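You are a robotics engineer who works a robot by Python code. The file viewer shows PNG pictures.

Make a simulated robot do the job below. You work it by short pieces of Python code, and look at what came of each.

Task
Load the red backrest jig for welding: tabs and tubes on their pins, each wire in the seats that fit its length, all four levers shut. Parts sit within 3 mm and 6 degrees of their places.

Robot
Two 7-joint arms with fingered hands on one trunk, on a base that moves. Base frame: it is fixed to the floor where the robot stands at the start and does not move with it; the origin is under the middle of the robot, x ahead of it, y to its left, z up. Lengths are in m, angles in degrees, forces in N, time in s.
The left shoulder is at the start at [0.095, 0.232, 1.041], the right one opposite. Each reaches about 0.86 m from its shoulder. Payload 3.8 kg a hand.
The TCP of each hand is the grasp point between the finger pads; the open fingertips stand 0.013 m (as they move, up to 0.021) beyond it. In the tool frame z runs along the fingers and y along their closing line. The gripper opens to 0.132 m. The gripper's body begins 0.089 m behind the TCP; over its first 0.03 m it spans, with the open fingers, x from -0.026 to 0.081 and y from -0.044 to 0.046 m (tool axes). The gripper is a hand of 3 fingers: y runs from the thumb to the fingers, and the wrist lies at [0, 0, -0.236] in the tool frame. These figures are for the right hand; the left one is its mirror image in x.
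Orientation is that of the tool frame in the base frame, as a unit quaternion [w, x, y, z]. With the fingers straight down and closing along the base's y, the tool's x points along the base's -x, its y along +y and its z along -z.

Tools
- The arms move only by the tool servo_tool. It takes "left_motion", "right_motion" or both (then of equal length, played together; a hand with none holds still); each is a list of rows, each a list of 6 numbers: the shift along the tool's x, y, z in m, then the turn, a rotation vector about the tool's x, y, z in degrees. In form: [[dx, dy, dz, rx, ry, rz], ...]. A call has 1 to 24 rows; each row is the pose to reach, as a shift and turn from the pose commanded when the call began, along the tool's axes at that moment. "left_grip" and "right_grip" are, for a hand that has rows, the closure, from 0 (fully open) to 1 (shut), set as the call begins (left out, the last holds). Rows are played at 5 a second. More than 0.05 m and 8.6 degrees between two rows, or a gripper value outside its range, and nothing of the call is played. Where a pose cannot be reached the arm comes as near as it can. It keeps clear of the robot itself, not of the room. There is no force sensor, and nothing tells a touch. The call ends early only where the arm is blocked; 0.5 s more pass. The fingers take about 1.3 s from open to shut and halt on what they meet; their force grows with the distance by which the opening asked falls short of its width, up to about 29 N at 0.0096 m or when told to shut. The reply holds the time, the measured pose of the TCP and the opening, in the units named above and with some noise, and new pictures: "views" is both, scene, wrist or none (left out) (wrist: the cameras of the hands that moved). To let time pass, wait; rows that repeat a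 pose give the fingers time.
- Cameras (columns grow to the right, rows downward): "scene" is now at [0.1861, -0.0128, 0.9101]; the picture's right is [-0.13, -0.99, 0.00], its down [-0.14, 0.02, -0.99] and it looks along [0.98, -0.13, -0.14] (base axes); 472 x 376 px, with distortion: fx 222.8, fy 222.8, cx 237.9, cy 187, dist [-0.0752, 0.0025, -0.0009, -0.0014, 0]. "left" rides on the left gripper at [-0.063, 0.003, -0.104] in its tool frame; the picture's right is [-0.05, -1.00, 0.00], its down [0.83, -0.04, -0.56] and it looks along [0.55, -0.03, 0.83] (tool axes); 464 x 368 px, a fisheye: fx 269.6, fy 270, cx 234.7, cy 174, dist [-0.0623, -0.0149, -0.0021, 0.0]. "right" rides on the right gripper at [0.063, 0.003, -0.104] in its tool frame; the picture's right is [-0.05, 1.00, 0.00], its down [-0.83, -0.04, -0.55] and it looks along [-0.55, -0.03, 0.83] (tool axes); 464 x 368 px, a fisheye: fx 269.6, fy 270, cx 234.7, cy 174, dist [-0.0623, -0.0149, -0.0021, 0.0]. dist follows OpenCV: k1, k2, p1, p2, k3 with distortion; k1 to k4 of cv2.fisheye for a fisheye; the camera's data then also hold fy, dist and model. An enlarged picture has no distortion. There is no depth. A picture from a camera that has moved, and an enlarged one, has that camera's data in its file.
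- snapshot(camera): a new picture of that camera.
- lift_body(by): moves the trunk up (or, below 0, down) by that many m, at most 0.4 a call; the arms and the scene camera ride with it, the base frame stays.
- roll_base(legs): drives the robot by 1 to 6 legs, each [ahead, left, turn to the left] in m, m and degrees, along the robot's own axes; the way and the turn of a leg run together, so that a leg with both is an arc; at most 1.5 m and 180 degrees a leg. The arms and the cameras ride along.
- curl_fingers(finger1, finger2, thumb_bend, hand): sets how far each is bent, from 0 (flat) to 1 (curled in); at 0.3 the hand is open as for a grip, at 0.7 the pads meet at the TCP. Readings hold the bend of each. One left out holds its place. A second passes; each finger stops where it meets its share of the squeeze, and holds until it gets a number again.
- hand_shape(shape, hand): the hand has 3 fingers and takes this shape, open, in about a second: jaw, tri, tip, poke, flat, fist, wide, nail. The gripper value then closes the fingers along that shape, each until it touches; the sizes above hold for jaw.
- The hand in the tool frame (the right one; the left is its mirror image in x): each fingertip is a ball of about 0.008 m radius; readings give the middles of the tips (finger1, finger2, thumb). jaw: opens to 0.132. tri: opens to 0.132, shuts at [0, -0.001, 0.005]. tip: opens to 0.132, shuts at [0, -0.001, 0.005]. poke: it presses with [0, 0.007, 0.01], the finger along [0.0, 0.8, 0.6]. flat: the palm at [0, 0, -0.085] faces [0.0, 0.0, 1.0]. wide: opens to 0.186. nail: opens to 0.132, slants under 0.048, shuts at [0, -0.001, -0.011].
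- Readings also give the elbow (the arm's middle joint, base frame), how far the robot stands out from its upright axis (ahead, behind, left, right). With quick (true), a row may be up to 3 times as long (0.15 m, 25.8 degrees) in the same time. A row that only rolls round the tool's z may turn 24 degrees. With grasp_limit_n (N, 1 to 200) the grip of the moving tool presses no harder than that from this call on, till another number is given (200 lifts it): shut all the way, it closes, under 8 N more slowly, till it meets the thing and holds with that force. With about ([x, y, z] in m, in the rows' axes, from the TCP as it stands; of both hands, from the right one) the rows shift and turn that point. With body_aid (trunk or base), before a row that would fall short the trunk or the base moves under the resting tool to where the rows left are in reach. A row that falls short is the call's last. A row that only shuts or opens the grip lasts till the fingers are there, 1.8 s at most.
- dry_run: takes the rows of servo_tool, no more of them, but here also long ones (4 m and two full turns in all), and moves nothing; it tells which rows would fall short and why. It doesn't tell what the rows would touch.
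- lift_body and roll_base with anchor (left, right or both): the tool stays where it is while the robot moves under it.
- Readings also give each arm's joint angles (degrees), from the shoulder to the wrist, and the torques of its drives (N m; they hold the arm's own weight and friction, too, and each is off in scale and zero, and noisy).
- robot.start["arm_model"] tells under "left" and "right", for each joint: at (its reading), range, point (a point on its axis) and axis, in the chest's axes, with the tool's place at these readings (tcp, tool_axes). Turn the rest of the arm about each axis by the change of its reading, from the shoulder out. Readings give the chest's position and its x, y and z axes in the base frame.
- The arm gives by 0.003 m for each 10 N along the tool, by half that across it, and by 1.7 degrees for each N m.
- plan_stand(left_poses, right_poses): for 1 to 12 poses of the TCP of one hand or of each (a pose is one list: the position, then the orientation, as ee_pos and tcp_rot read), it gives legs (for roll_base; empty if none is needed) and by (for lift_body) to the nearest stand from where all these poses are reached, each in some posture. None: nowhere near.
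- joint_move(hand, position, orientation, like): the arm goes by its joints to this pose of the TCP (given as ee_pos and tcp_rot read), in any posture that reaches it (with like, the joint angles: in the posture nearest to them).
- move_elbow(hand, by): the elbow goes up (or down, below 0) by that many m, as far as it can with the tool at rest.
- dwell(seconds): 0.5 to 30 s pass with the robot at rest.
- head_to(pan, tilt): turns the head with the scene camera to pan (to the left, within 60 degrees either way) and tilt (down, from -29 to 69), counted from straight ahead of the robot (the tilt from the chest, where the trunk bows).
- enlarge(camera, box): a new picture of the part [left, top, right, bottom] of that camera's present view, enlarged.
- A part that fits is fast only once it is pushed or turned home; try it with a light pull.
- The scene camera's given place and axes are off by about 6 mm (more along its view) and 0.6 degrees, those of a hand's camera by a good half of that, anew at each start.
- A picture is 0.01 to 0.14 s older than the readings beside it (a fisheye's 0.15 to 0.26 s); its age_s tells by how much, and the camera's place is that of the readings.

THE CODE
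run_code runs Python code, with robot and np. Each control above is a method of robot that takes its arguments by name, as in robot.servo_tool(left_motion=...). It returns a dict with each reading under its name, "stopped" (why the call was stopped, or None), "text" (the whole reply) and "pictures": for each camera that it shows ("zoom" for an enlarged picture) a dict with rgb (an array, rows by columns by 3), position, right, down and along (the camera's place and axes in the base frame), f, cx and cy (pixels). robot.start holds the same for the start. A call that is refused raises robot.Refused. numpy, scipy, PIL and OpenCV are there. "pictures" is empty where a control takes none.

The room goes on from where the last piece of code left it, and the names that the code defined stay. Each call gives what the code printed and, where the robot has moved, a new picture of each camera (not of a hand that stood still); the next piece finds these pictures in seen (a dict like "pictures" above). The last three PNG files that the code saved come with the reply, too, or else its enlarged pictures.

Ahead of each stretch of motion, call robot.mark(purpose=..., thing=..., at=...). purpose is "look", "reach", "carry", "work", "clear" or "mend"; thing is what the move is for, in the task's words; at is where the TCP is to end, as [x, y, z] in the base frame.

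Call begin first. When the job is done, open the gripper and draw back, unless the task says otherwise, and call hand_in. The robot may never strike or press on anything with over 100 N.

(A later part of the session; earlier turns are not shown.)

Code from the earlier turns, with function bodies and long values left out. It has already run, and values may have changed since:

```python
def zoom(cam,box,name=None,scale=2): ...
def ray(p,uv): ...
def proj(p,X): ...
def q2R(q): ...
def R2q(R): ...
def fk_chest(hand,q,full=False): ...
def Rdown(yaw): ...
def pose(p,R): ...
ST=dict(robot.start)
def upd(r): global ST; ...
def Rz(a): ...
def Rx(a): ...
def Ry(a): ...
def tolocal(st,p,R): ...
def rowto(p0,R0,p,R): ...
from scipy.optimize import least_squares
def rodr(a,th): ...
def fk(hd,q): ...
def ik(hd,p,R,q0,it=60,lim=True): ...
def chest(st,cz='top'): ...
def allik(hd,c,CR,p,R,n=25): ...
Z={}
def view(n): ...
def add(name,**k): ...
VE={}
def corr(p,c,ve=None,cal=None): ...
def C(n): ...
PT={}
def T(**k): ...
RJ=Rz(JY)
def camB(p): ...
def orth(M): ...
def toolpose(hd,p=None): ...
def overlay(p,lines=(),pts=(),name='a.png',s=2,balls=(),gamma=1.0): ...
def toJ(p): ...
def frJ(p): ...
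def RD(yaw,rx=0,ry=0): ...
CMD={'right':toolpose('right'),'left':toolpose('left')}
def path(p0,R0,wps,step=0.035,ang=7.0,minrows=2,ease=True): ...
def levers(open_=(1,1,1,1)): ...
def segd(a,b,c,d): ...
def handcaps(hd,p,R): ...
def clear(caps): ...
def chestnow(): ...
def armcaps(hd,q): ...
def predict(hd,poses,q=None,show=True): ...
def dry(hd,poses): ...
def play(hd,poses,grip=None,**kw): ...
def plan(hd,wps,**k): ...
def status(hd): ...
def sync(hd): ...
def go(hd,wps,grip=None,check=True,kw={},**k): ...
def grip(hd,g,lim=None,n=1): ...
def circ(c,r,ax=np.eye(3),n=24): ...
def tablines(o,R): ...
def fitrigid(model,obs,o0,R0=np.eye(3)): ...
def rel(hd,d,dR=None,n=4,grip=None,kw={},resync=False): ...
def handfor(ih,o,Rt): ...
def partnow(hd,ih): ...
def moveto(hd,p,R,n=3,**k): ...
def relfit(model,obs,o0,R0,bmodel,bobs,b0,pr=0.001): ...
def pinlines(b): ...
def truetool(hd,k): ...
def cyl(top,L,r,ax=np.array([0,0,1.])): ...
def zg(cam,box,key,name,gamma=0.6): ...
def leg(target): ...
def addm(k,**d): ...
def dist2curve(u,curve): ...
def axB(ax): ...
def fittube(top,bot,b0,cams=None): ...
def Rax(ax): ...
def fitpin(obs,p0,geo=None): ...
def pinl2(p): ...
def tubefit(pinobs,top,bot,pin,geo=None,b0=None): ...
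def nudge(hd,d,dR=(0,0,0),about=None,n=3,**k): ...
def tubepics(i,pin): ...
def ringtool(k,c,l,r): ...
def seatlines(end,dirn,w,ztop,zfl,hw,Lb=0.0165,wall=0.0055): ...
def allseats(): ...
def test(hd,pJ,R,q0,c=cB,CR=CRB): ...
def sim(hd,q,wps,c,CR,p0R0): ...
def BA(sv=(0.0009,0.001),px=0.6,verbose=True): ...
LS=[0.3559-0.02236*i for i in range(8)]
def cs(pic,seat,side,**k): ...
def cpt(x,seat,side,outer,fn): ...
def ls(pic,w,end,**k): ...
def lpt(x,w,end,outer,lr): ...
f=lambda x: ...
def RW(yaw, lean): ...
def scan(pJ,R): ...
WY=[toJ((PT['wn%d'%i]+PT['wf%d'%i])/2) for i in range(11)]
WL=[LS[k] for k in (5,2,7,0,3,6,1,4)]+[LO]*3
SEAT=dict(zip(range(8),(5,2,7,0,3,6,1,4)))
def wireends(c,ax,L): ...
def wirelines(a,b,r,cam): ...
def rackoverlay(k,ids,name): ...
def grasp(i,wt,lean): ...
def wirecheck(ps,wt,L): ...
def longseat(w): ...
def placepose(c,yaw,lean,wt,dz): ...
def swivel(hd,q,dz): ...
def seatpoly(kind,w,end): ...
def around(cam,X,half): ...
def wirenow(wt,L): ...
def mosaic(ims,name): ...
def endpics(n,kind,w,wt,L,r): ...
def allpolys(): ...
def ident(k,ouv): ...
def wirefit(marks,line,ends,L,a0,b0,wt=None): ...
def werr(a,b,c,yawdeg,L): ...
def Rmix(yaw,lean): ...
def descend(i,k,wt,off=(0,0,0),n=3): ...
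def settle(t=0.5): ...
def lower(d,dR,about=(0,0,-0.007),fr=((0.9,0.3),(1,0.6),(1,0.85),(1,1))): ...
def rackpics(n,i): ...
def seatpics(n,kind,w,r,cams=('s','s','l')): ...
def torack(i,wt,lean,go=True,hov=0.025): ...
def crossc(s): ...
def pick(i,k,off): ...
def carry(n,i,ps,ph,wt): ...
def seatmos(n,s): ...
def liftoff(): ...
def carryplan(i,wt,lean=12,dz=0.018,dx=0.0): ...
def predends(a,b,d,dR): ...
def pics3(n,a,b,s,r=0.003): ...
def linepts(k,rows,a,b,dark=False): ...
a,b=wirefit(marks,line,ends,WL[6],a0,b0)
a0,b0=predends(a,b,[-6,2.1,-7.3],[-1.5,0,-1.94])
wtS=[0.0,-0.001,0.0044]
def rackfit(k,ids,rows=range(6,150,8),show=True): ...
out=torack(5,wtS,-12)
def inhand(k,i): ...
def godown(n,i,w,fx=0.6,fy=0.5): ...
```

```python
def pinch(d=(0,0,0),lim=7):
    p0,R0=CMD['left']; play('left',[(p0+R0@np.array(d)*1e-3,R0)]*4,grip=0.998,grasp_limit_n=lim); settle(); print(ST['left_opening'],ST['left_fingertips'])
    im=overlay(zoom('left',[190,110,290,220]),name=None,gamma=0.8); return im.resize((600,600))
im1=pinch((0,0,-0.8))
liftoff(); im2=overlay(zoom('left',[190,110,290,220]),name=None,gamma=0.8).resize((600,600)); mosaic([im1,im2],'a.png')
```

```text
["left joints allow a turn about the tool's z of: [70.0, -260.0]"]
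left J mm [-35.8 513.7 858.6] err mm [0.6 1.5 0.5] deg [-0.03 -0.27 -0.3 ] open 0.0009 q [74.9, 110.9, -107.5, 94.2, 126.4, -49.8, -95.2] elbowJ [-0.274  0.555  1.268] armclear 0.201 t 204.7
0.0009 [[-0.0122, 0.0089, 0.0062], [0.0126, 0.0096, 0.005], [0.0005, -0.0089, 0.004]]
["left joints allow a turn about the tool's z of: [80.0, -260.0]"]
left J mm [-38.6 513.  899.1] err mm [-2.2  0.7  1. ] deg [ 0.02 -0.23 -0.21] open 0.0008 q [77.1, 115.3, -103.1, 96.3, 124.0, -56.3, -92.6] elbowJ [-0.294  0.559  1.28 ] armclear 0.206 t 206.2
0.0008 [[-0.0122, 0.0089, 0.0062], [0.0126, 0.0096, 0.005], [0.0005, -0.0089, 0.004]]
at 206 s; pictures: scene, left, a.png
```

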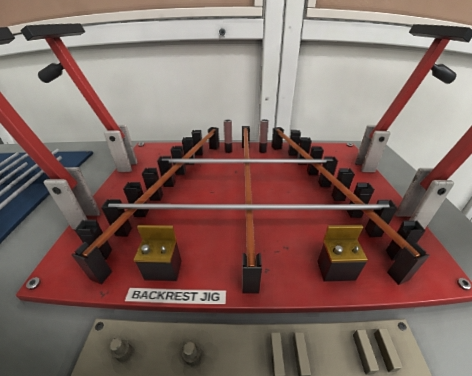

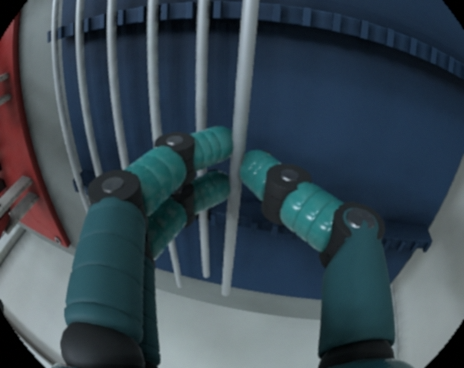

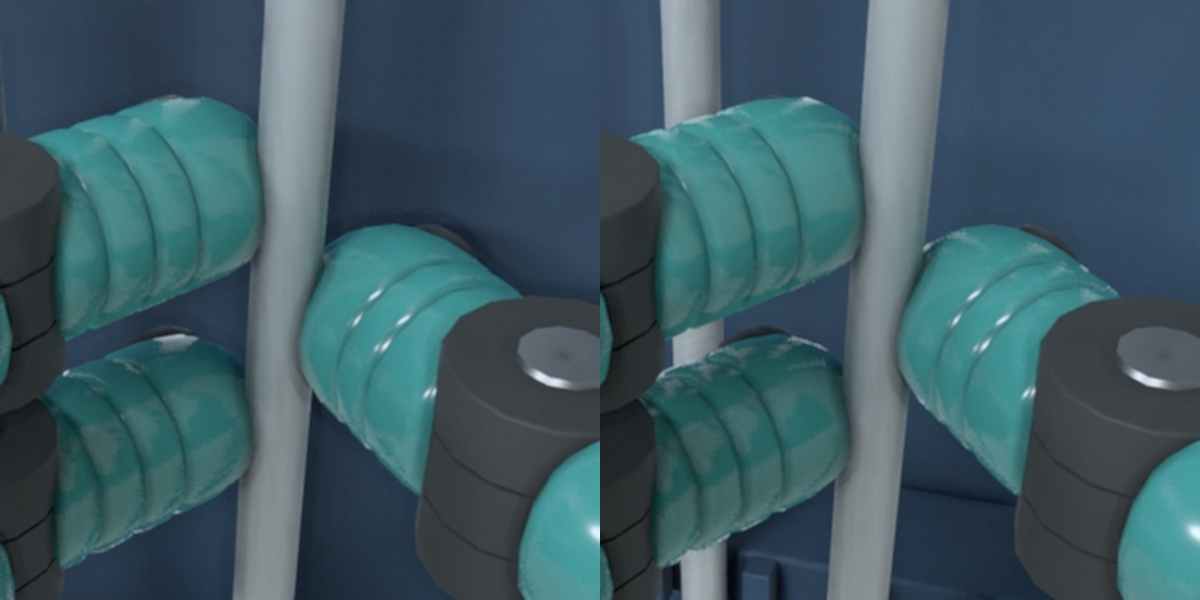

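```python
def carry(n,i,ps,ph,wt):
    robot.mark(purpose='carry',thing='cross wire',at=list(ph-[0,0,0.012])); play('left',ps); settle()
    global a0,b0
    a0,b0=wirenow(wt,WL[i]); VE['s%d'%(n-1)]=VE['s66'].copy(); VE['l%d'%(n-1)]=np.r_[RJ@np.array([-1,-0.5,-0.5])*1e-3,RJ@np.radians([0,0.05,0.22])] if 'l%d'%(n-1) not in [view(k) for k in Z] else VE.get('l%d'%(n-1),np.zeros(6))
    pics3(n,a0,b0,SEAT[i]); VE['l%d'%n]=np.r_[RJ@np.array([-1,-0.5,-0.5])*1e-3,RJ@np.radians([0,0.05,0.22])]
    k='l%db'%n; overlay(C(k),wirelines(a0,b0,0.003,C(k))+[seatpoly('C',SEAT[i],e_) for e_ in(1,-1)],name='c.png',gamma=0.7)
    Z['l%dc'%n]=zoom('left',[190,0,300,110]); print('model ends',(toJ(a0)*1e3).round(1),(toJ(b0)*1e3).round(1))
wt=[0.0003,0.0,0.0045]
ps,ok,ph=carryplan(5,wt,lean=12,dz=0.019)
if ok: carry(72,5,ps,ph,wt)
```

```text
23 rows
pred err 0.0002 armclear 0.050 handclear 0.031 q [  90.   43.  -80.   85.   78.  -78. -101.] elbowJ [-0.055  0.279  1.181]
23 rows: every row is in reach
wire clear 0.045 at row 12, max y 0.609
["left joints allow a turn about the tool's z of: [70.0, -280.0]"]
left J mm [ 92.    1.9 902.7] err mm [0.6 1.7 0.4] deg [-0.04  0.18  0.21] open 0.001 q [91.1, 43.3, -82.1, 84.3, 79.6, -76.5, -101.3] elbowJ [-0.057  0.276  1.185] armclear 0.056 t 211.3
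model ends [ 92.6 112.5 897.8] [  93.5 -109.3  898. ]
at 212 s; pictures: scene, left, a.png, b.png, c.png
```

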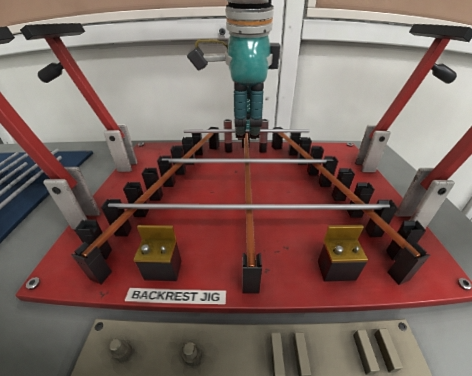

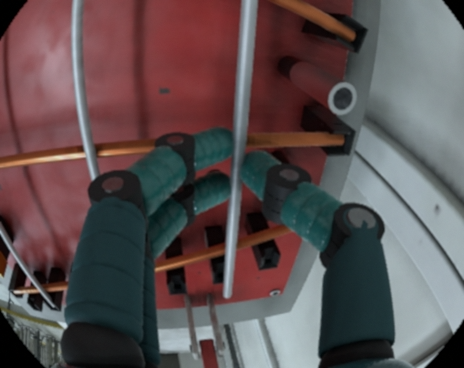

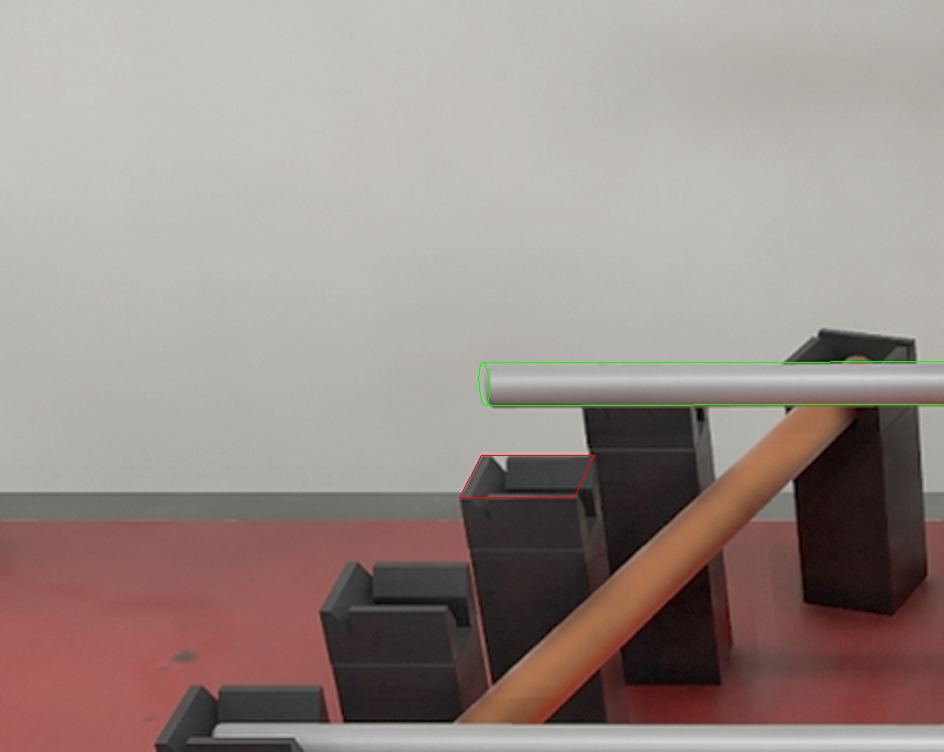

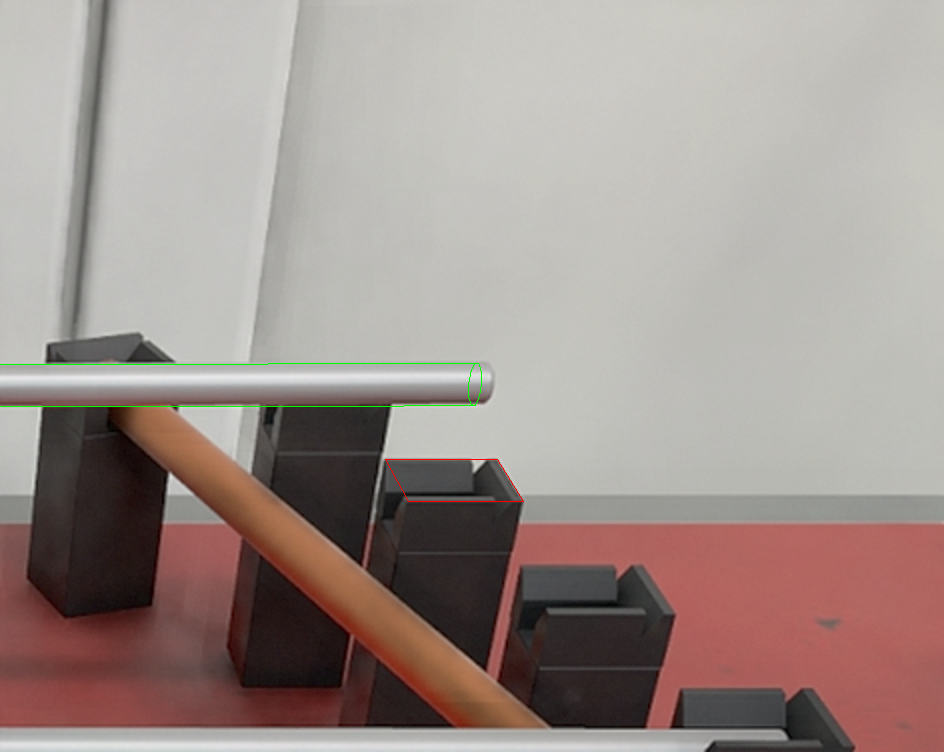

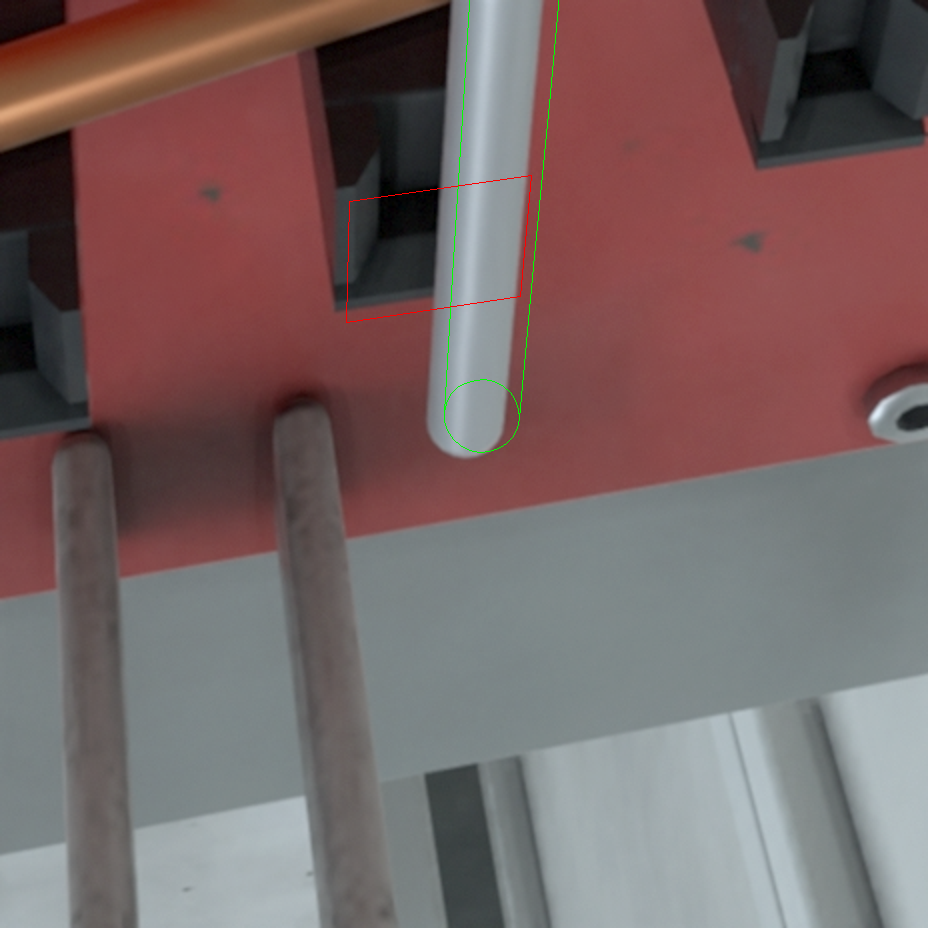

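```python
def place(n,i,marks,line,ends,ztcp=0.8868,go=True,dx=0):
    global a,b
    line['l%dc'%n]=linepts('l%dc'%n,[10,200,400],a0,b0)
    a,b=wirefit(marks,line,ends,WL[i],a0,b0); e,rot=werr(a,b,crossc(SEAT[i])+[0,0.0002,0],90,WL[i])
    p,R=truetool('left','l%db'%n); ab=((a+b)/2-p)@RJ; d=-e*1e3; d[2]=max(d[2]+1.0,(ztcp-p[2])*1e3); print('move',d.round(1))
    if go and np.abs(d[:2]).max()<7 and np.abs(rot).max()<3:
        lower(d,rot,about=ab,fr=((0.6,0.15),(1,0.4),(1,0.7),(1,0.9),(1,1))); settle(); seatmos(n+1,SEAT[i])
marks={'s72a':[((481,456),(481,456)),((460,497),(460,497)),((594,456),(594,456))],
 's72b':[((386,459),(386,459)),((497,459),(496,459)),((523,501),(523,501))],
 'l72b':[((346,322),(334,311)),((349,201),(336,190))]}
line={'s72a':[(900,384)],'s72b':[(20,384)],'l72b':[(498,0)]}
ends={'s72a':{'a':(490,385)},'s72b':{'b':(486,383)},'l72b':{'b':(465,421)}}
place(72,5,marks,line,ends)
```

```text
row 10 width 60 off px -6.7
row 200 width 53 off px -6.4
row 400 width 47 off px -5.8
l72 [-0.4 -1.7 -0.3] [-0.07  0.03  0.34] | s72 [-1.2 -0.   0.2] [-0.03 -0.01  0.04] | 
res [ 0.1 -0.1 -0.1  0.3 -0.3 -0.1 -0.2  0.1  0.3  0.1  0.1  0.2 -0.1  0.2  0.3 -0.   0.2 -0.  -0.1  0.2  0.  -0.3  0.6  0.  -0.4 -0.3  0.1 -0.1]
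ends [ 92.7 111.3 897.7] [  93.2 -110.4  898.6] sd [0.5 0.4 0.3] [0.26 0.18]
in hand [-0.2 -0.   4. ] [ 0.43 -0.21] true-cmd [ 0.7  0.1 -0.3]
centre err mm [ 0.6  0.4 19.3] end errs [ 0.3  0.4 18.8] [ 0.8  0.4 19.7] fix rot [ 0.24 -0.   -0.12]
move [ -0.6  -0.4 -15.2]
["left joints allow a turn about the tool's z of: [70.0, -280.0]"]
left J mm [ 90.1  -1.1 888.6] err mm [-0.8 -0.9  1.5] deg [ 0.24 -0.16 -0.  ] open 0.001 q [90.1, 42.5, -82.8, 84.4, 78.0, -75.8, -100.6] elbowJ [-0.055  0.277  1.178] armclear 0.049 t 213.0
at 214 s; pictures: scene, left, a.png
```

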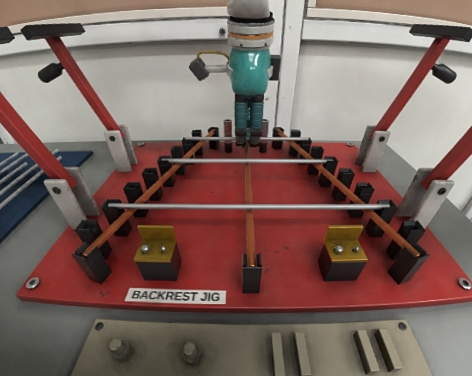

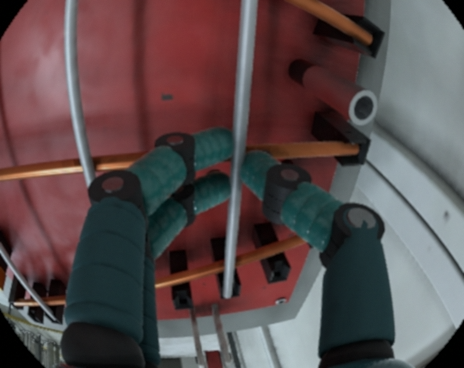

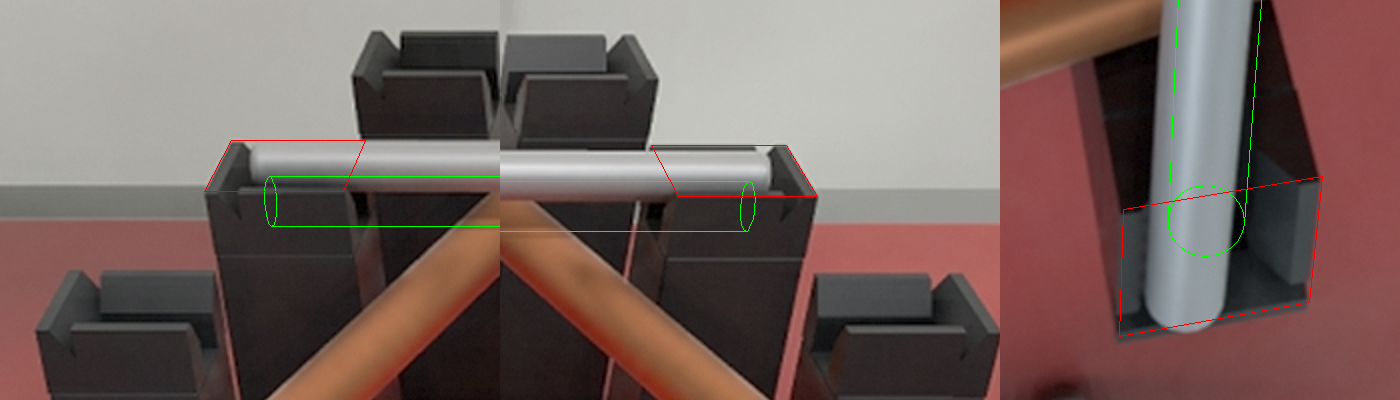

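```python
def release(n,i,d=None):
    if d is not None: nudge('left',d,n=1)
    robot.mark(purpose='clear',thing='cross wire',at=list(CMD['left'][0]+[0,0,0.05])); grip('left',0.885,n=2); settle(); seatmos(n,SEAT[i])
release(74,5)
```

```text
open 0.015 [[-0.012, 0.0163, 0.0052], [0.0122, 0.0149, 0.0041], [0.0001, -0.0171, 0.0039]] None
at 215 s; pictures: scene, left, a.png
```

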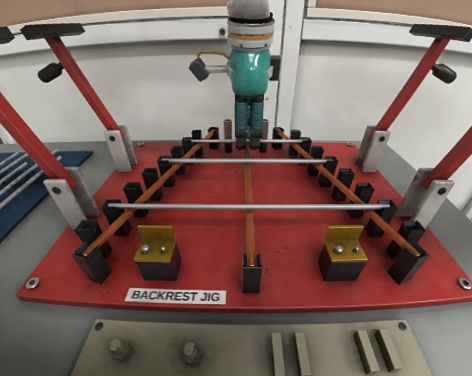

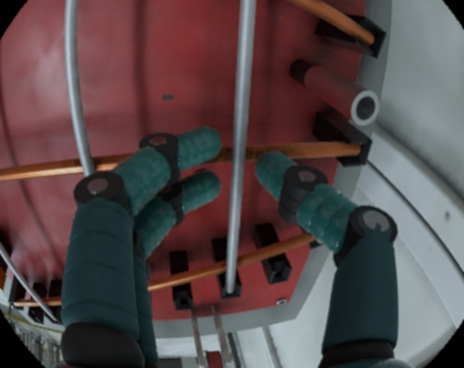

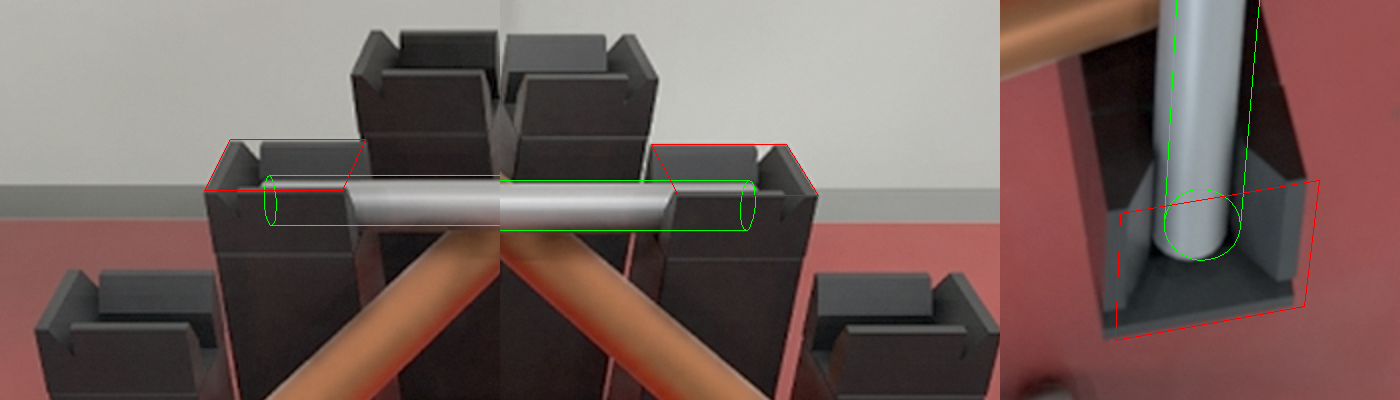

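```python
out=torack(4,wtS,-12)
if out is True:
    rackpics(75,4); w0=inhand('l75a',4); x2=rackfit('l75a',[3,4])
    if abs(w0[1])<0.005 and abs(w0[2]-0.03)<0.004: w=godown(76,4,w0)
```

```text
22 rows
pred err 0.0001 armclear 0.061 handclear 0.026 q [  74.  114. -101.  100.  122.  -53.  -87.] elbowJ [-0.286  0.559  1.278]
22 rows: every row is in reach
["left joints allow a turn about the tool's z of: [80.0, -260.0]"]
left J mm [-36.5 489.1 880.8] err mm [ 0.2  0.4 -1.7] deg [ 0.03  0.18 -0.27] open 0.0147 q [73.5, 113.2, -100.4, 99.7, 122.0, -53.0, -87.7] elbowJ [-0.283  0.559  1.277] armclear 0.185 t 220.2
reported [ 0.  -0.1 28.1] by cmd [-0.  -1.  29.4]
l75a dy,dz mm [-2.51  0.25] res {2: (18, np.float64(0.01)), 3: (18, np.float64(-0.03)), 4: (18, np.float64(0.01))}
  wire in tool [ 0.  -2.6 27.8]
l75a dy,dz mm [-2.55  0.08] res {3: (18, np.float64(0.0)), 4: (18, np.float64(-0.0))}
["left joints allow a turn about the tool's z of: [80.0, -260.0]"]
left J mm [-35.9 485.5 859.6] err mm [0.7 1.  0.2] deg [-0.    0.17 -0.26] open 0.0147 q [71.6, 110.8, -101.6, 99.0, 122.3, -49.4, -88.0] elbowJ [-0.272  0.555  1.27 ] armclear 0.174 t 221.7
reported [-0.8  0.6  6.5] by cmd [-0.  -0.2  6. ]
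l76a dy,dz mm [-2.16 -1.45] res {2: (1, np.float64(-0.06)), 3: (18, np.float64(0.01)), 4: (18, np.float64(-0.0))}
  wire in tool [-0.8 -1.2  4.6]
at 222 s; pictures: scene, left, a.png, b.png
```

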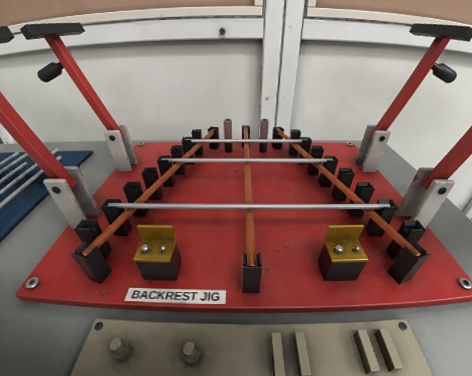

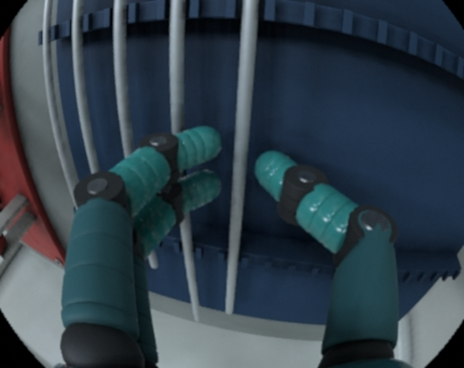

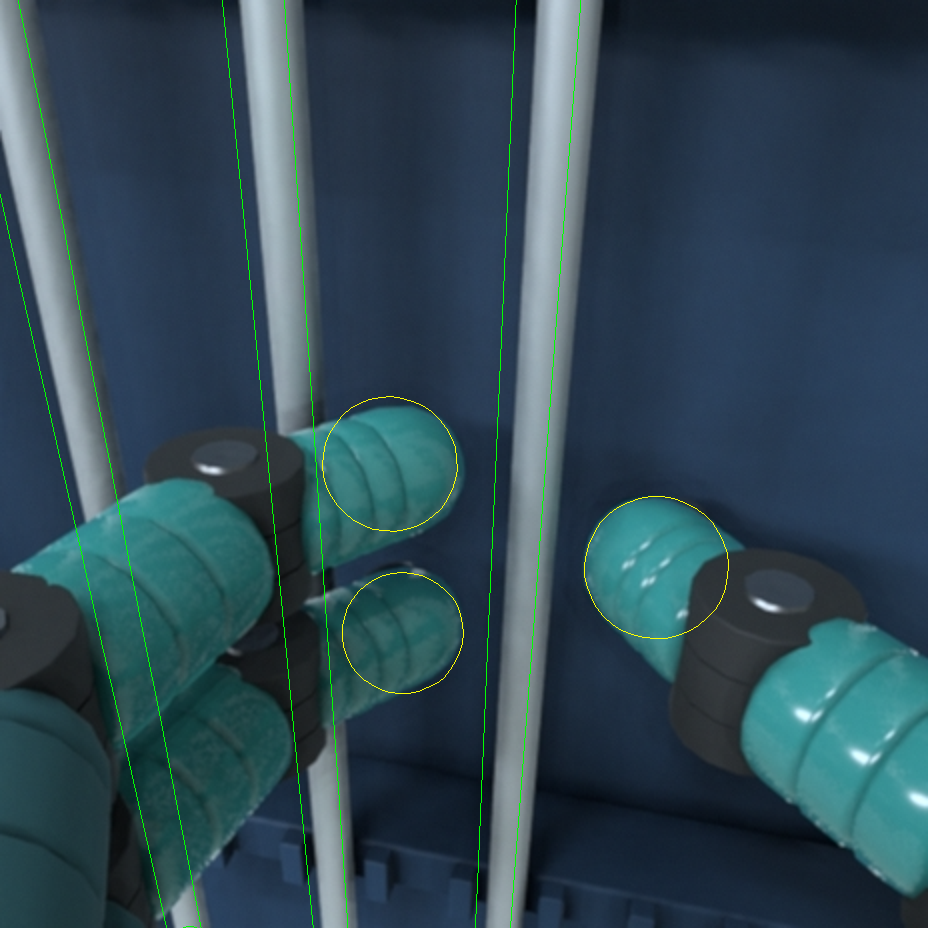

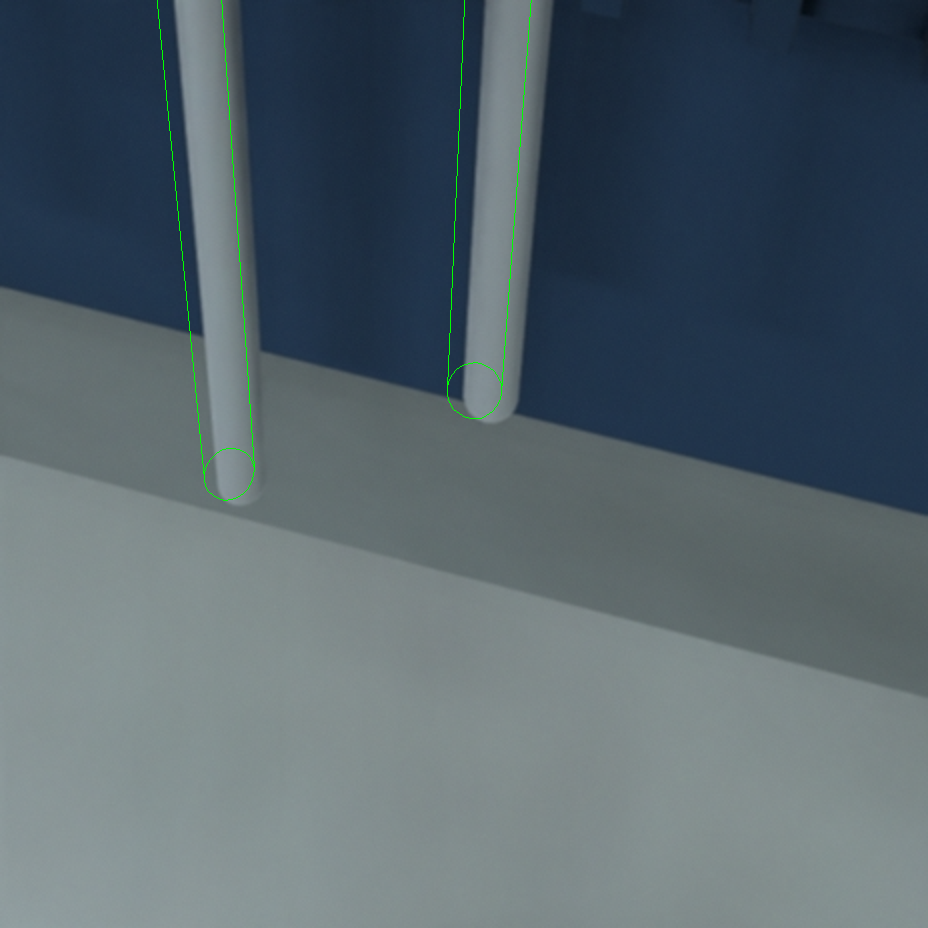

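```python
def pinchlift(d):
    im1=pinch(d); liftoff(); im2=overlay(zoom('left',[190,110,290,220]),name=None,gamma=0.8).resize((600,600)); mosaic([im1,im2],'a.png')
pinchlift((0,0,0.6))
```

```text
["left joints allow a turn about the tool's z of: [80.0, -260.0]"]
left J mm [-35.9 485.6 859.8] err mm [0.8 1.1 1. ] deg [ 0.01  0.15 -0.25] open 0.0013 q [71.6, 110.8, -101.6, 99.0, 122.3, -49.4, -88.0] elbowJ [-0.272  0.555  1.27 ] armclear 0.174 t 223.8
0.0013 [[-0.0124, 0.0092, 0.0046], [0.0119, 0.0096, 0.006], [-0.0001, -0.0088, 0.0037]]
["left joints allow a turn about the tool's z of: [80.0, -260.0]"]
left J mm [-36.8 486.1 900.9] err mm [-0.1  1.7  2.1] deg [ 0.05  0.18 -0.23] open 0.0012 q [73.7, 115.1, -97.5, 100.8, 121.5, -55.9, -86.4] elbowJ [-0.291  0.558  1.279] armclear 0.192 t 225.4
0.0012 [[-0.0124, 0.0092, 0.0046], [0.0119, 0.0096, 0.006], [-0.0001, -0.0088, 0.0037]]
at 225 s; pictures: scene, left, a.png
```

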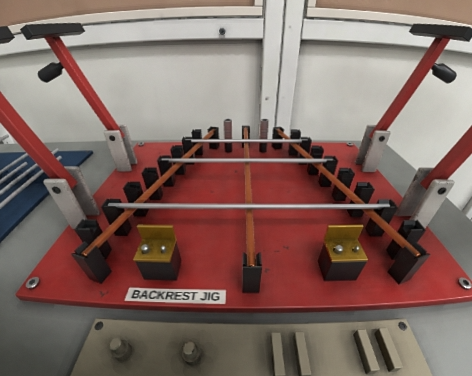

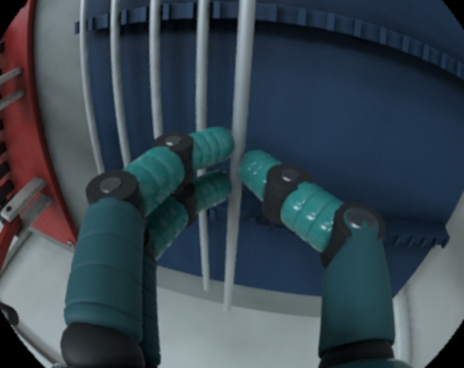

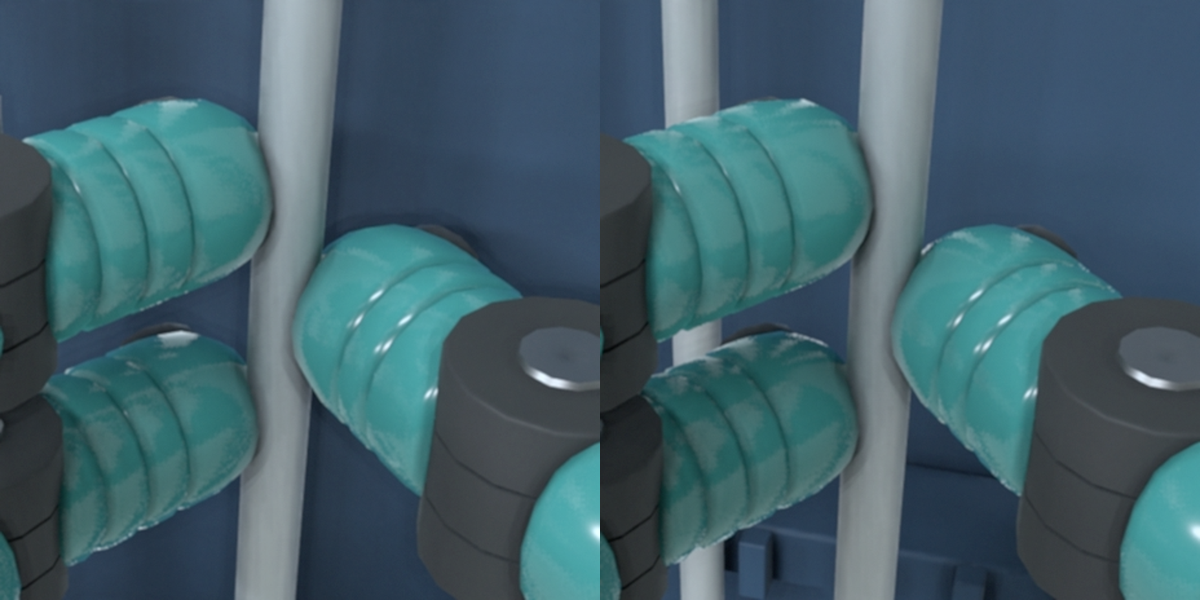

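```python
wt=[-0.0005,0.0,0.0063]
ps,ok,ph=carryplan(4,wt,lean=10,dz=0.018)
if ok: carry(78,4,ps,ph,wt)
```

```text
23 rows
pred err 0.0000 armclear 0.046 handclear 0.030 q [ 88.  46. -78. 107.  76. -84. -83.] elbowJ [-0.056  0.296  1.176]
23 rows: every row is in reach
wire clear 0.040 at row 13, max y 0.580
["left joints allow a turn about the tool's z of: [90.0, -270.0]"]
left J mm [-19.   -2.6 903.8] err mm [-1.6 -1.9  0.7] deg [0.11 0.21 0.18] open 0.0014 q [91.1, 46.1, -81.9, 107.0, 78.0, -80.8, -81.7] elbowJ [-0.058  0.293  1.191] armclear 0.058 t 230.3
model ends [-18.5 142.2 898. ] [ -17.6 -146.6  897.5]
at 231 s; pictures: scene, left, a.png, b.png, c.png
```

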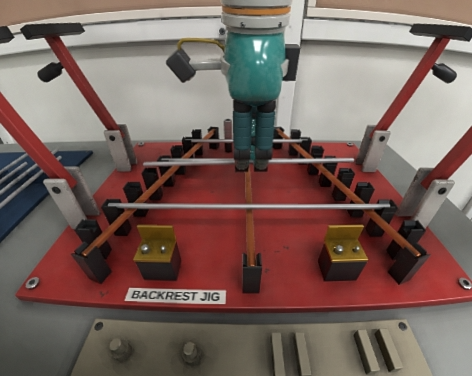

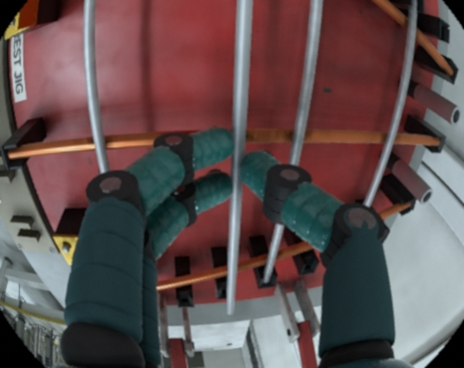

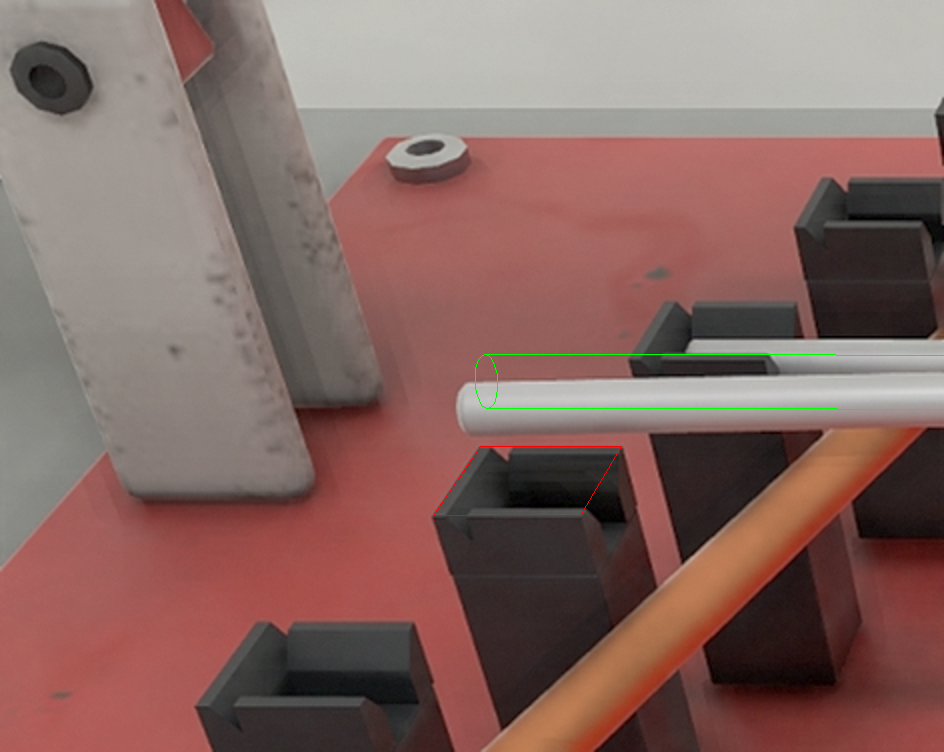

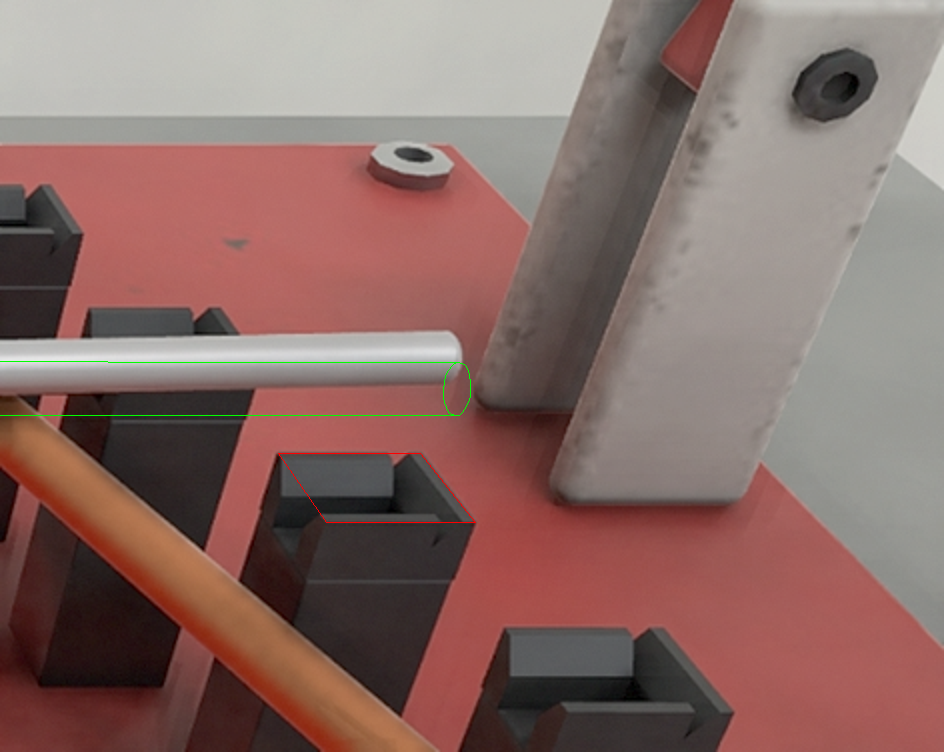

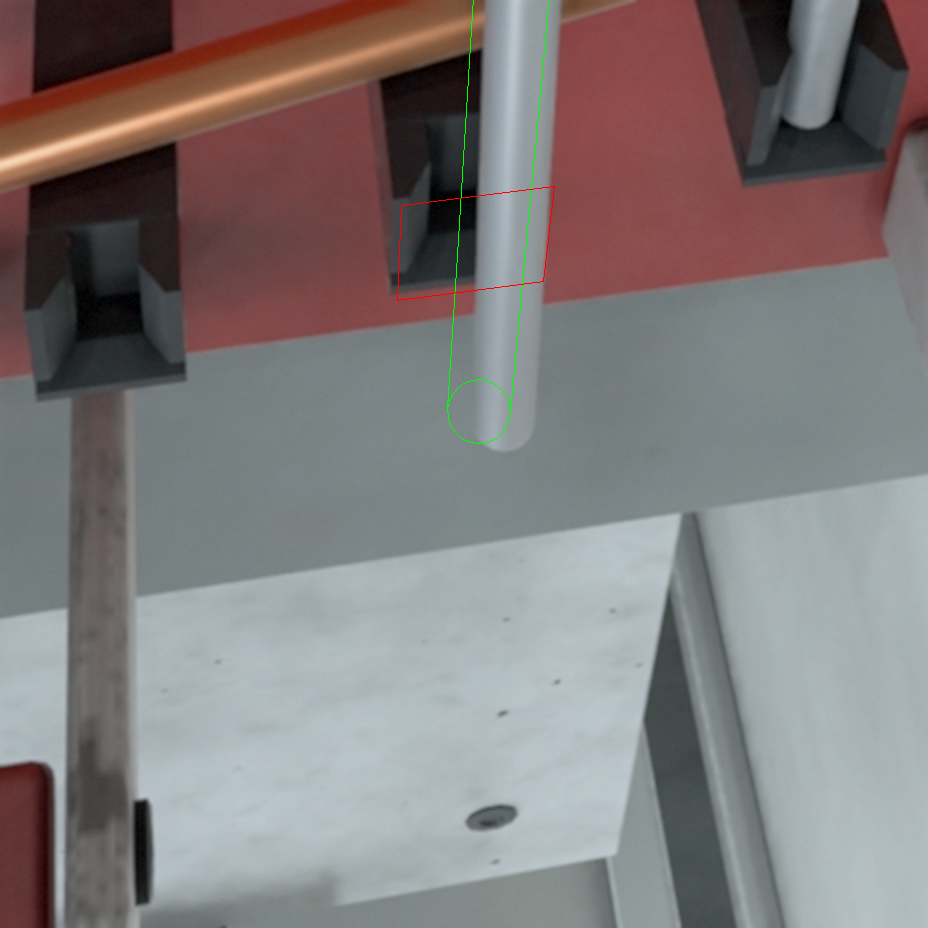

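```python
marks={'s78a':[((479,446),(481,448)),((433,515),(434,516)),((622,447),(623,448))],
 's78b':[((277,453),(278,453)),((421,453),(419,453)),((474,522),(474,522))],
 'l78b':[((398,299),(391,292)),((401,205),(393,199))]}
line={'s78a':[(900,400)],'s78b':[(20,365)],'l78b':[(524,0)]}
ends={'s78a':{'a':(469,409)},'s78b':{'b':(449,357)},'l78b':{'b':(504,420)}}
place(78,4,marks,line,ends)
```

```text
row 10 width 56 off px -23.6
row 200 width 51 off px -17.4
row 400 width 45 off px -12.0
l78 [-1.3  0.2  0.5] [-0.08  0.01  0.43] | s78 [-1.4 -0.   0.2] [-0.02 -0.01  0.03] | 
res [-0.1 -0.3 -0.1  0.1 -0.3 -0.2  0.1  0.   0.4  0.1  0.2  0.1 -0.2  0.1  0.4 -0.4  0.2 -0.3 -0.   0.1 -0.3  0.1  0.4 -0.1 -0.6  0.   0.   0.3]
ends [-22.6 142.8 897.1] [ -14.8 -145.9  900.1] sd [0.4 0.4 0.3] [0.21 0.15]
in hand [-1.  -0.2  6.1] [-1.03 -0.45] true-cmd [-2.6 -1.9  1.4]
centre err mm [-2.4 -1.6 19.7] end errs [-6.3 -1.6 18.2] [ 1.4 -1.5 21.2] fix rot [ 0.6  -0.   -1.54]
move [  2.4   1.6 -17.7]
["left joints allow a turn about the tool's z of: [90.0, -270.0]"]
left J mm [-16.8  -1.3 889.7] err mm [-1.9 -2.2  4.3] deg [-0.13 -0.32  0.19] open 0.0016 q [89.7, 45.5, -83.0, 106.5, 75.6, -79.6, -83.1] elbowJ [-0.057  0.292  1.182] armclear 0.049 t 232.1
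at 233 s; pictures: scene, left, a.png
```

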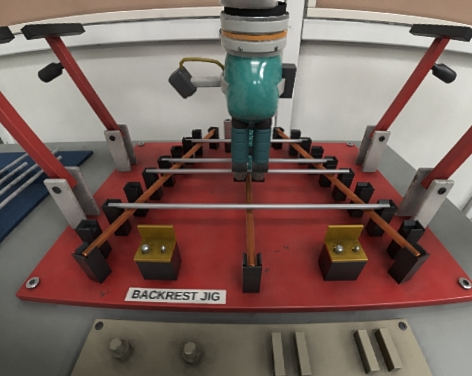

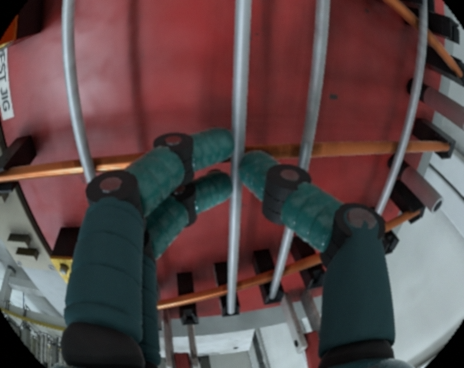

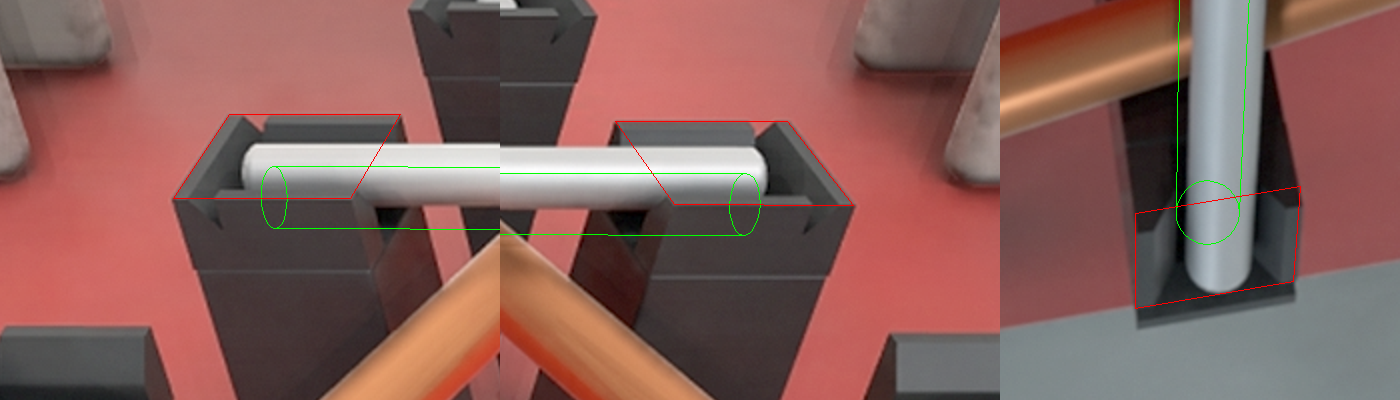

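```python
release(80,4); status('left')
```

```text
open 0.0162 [[-0.0116, 0.0151, 0.0054], [0.0121, 0.0146, 0.0048], [0.0002, -0.0191, 0.0036]] None
left J mm [-16.8  -0.8 888. ] err mm [-1.9 -1.7  2.7] deg [-0.09 -0.39  0.17] open 0.0139 q [89.7, 45.4, -83.1, 106.6, 75.5, -79.6, -82.9] elbowJ [-0.055  0.291  1.18 ] armclear 0.048 t 234.6
at 235 s; pictures: scene, left, a.png
```

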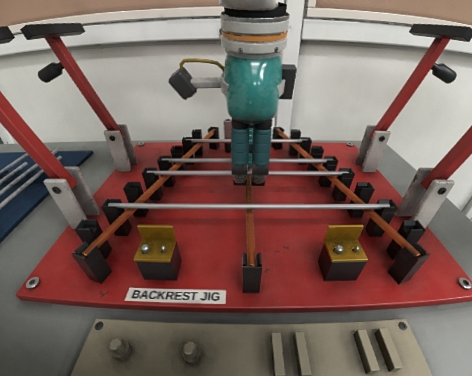

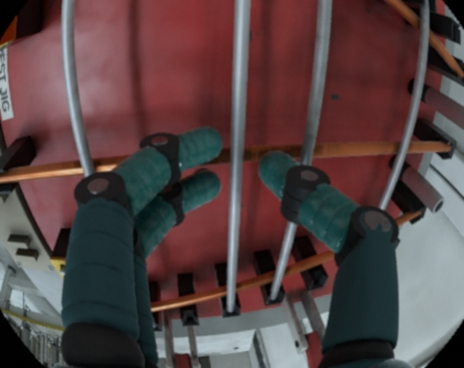

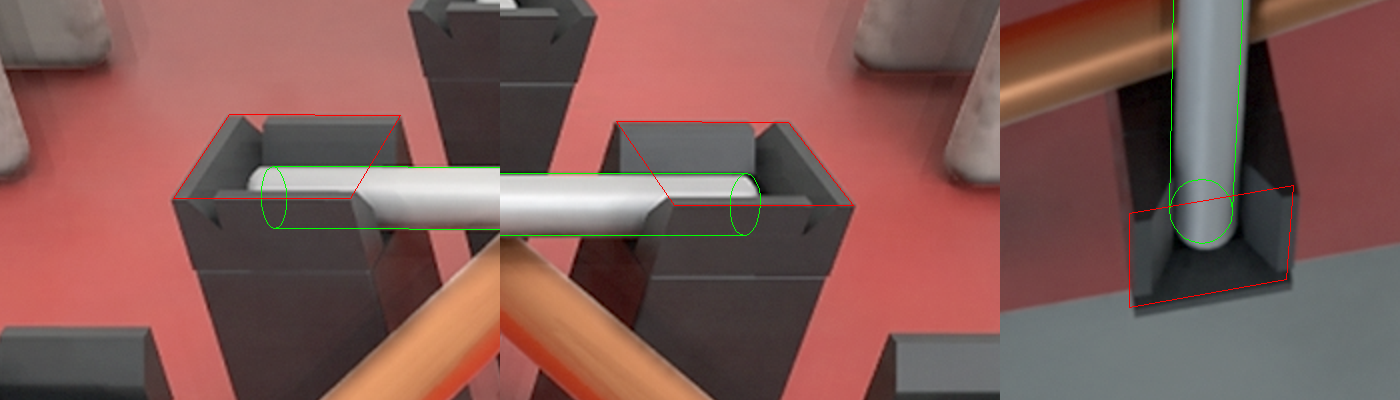

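```python
Z['s80t']=zoom('scene',[315,215,375,275]); A,B=frJ(crossc(0)+[0,LS[0]/2,0]),frJ(crossc(0)-[0,LS[0]/2,0])
overlay(C('s80t'),wirelines(A,B,0.003,C('s80t')),name='a.png',gamma=0.8)
Z['r80t']=zoom('right',[325,0,400,30]); VE['r80']=VE['r63'].copy(); overlay(C('r80t'),wirelines(A,B,0.003,C('r80t'))+[seatpoly('C',0,-1)],name='b.png',gamma=0.8)
print({k:(toJ(PT[k])*1e3).round(1) for k in('pLb','pLs','pRb','pRs','tpL','tpR')})
```

```text
{'pLb': array([-145.7,  104. ,  876.6]), 'pLs': array([-145.5,   85.8,  876.5]), 'pRb': array([-145.6,  -86.1,  876.6]), 'pRs': array([-145.8, -104.1,  876.6]), 'tpL': array([138.5,  35.9, 883.4]), 'tpR': array([138.3, -36.1, 883.6])}
at 235 s; pictures: a.png, b.png
```

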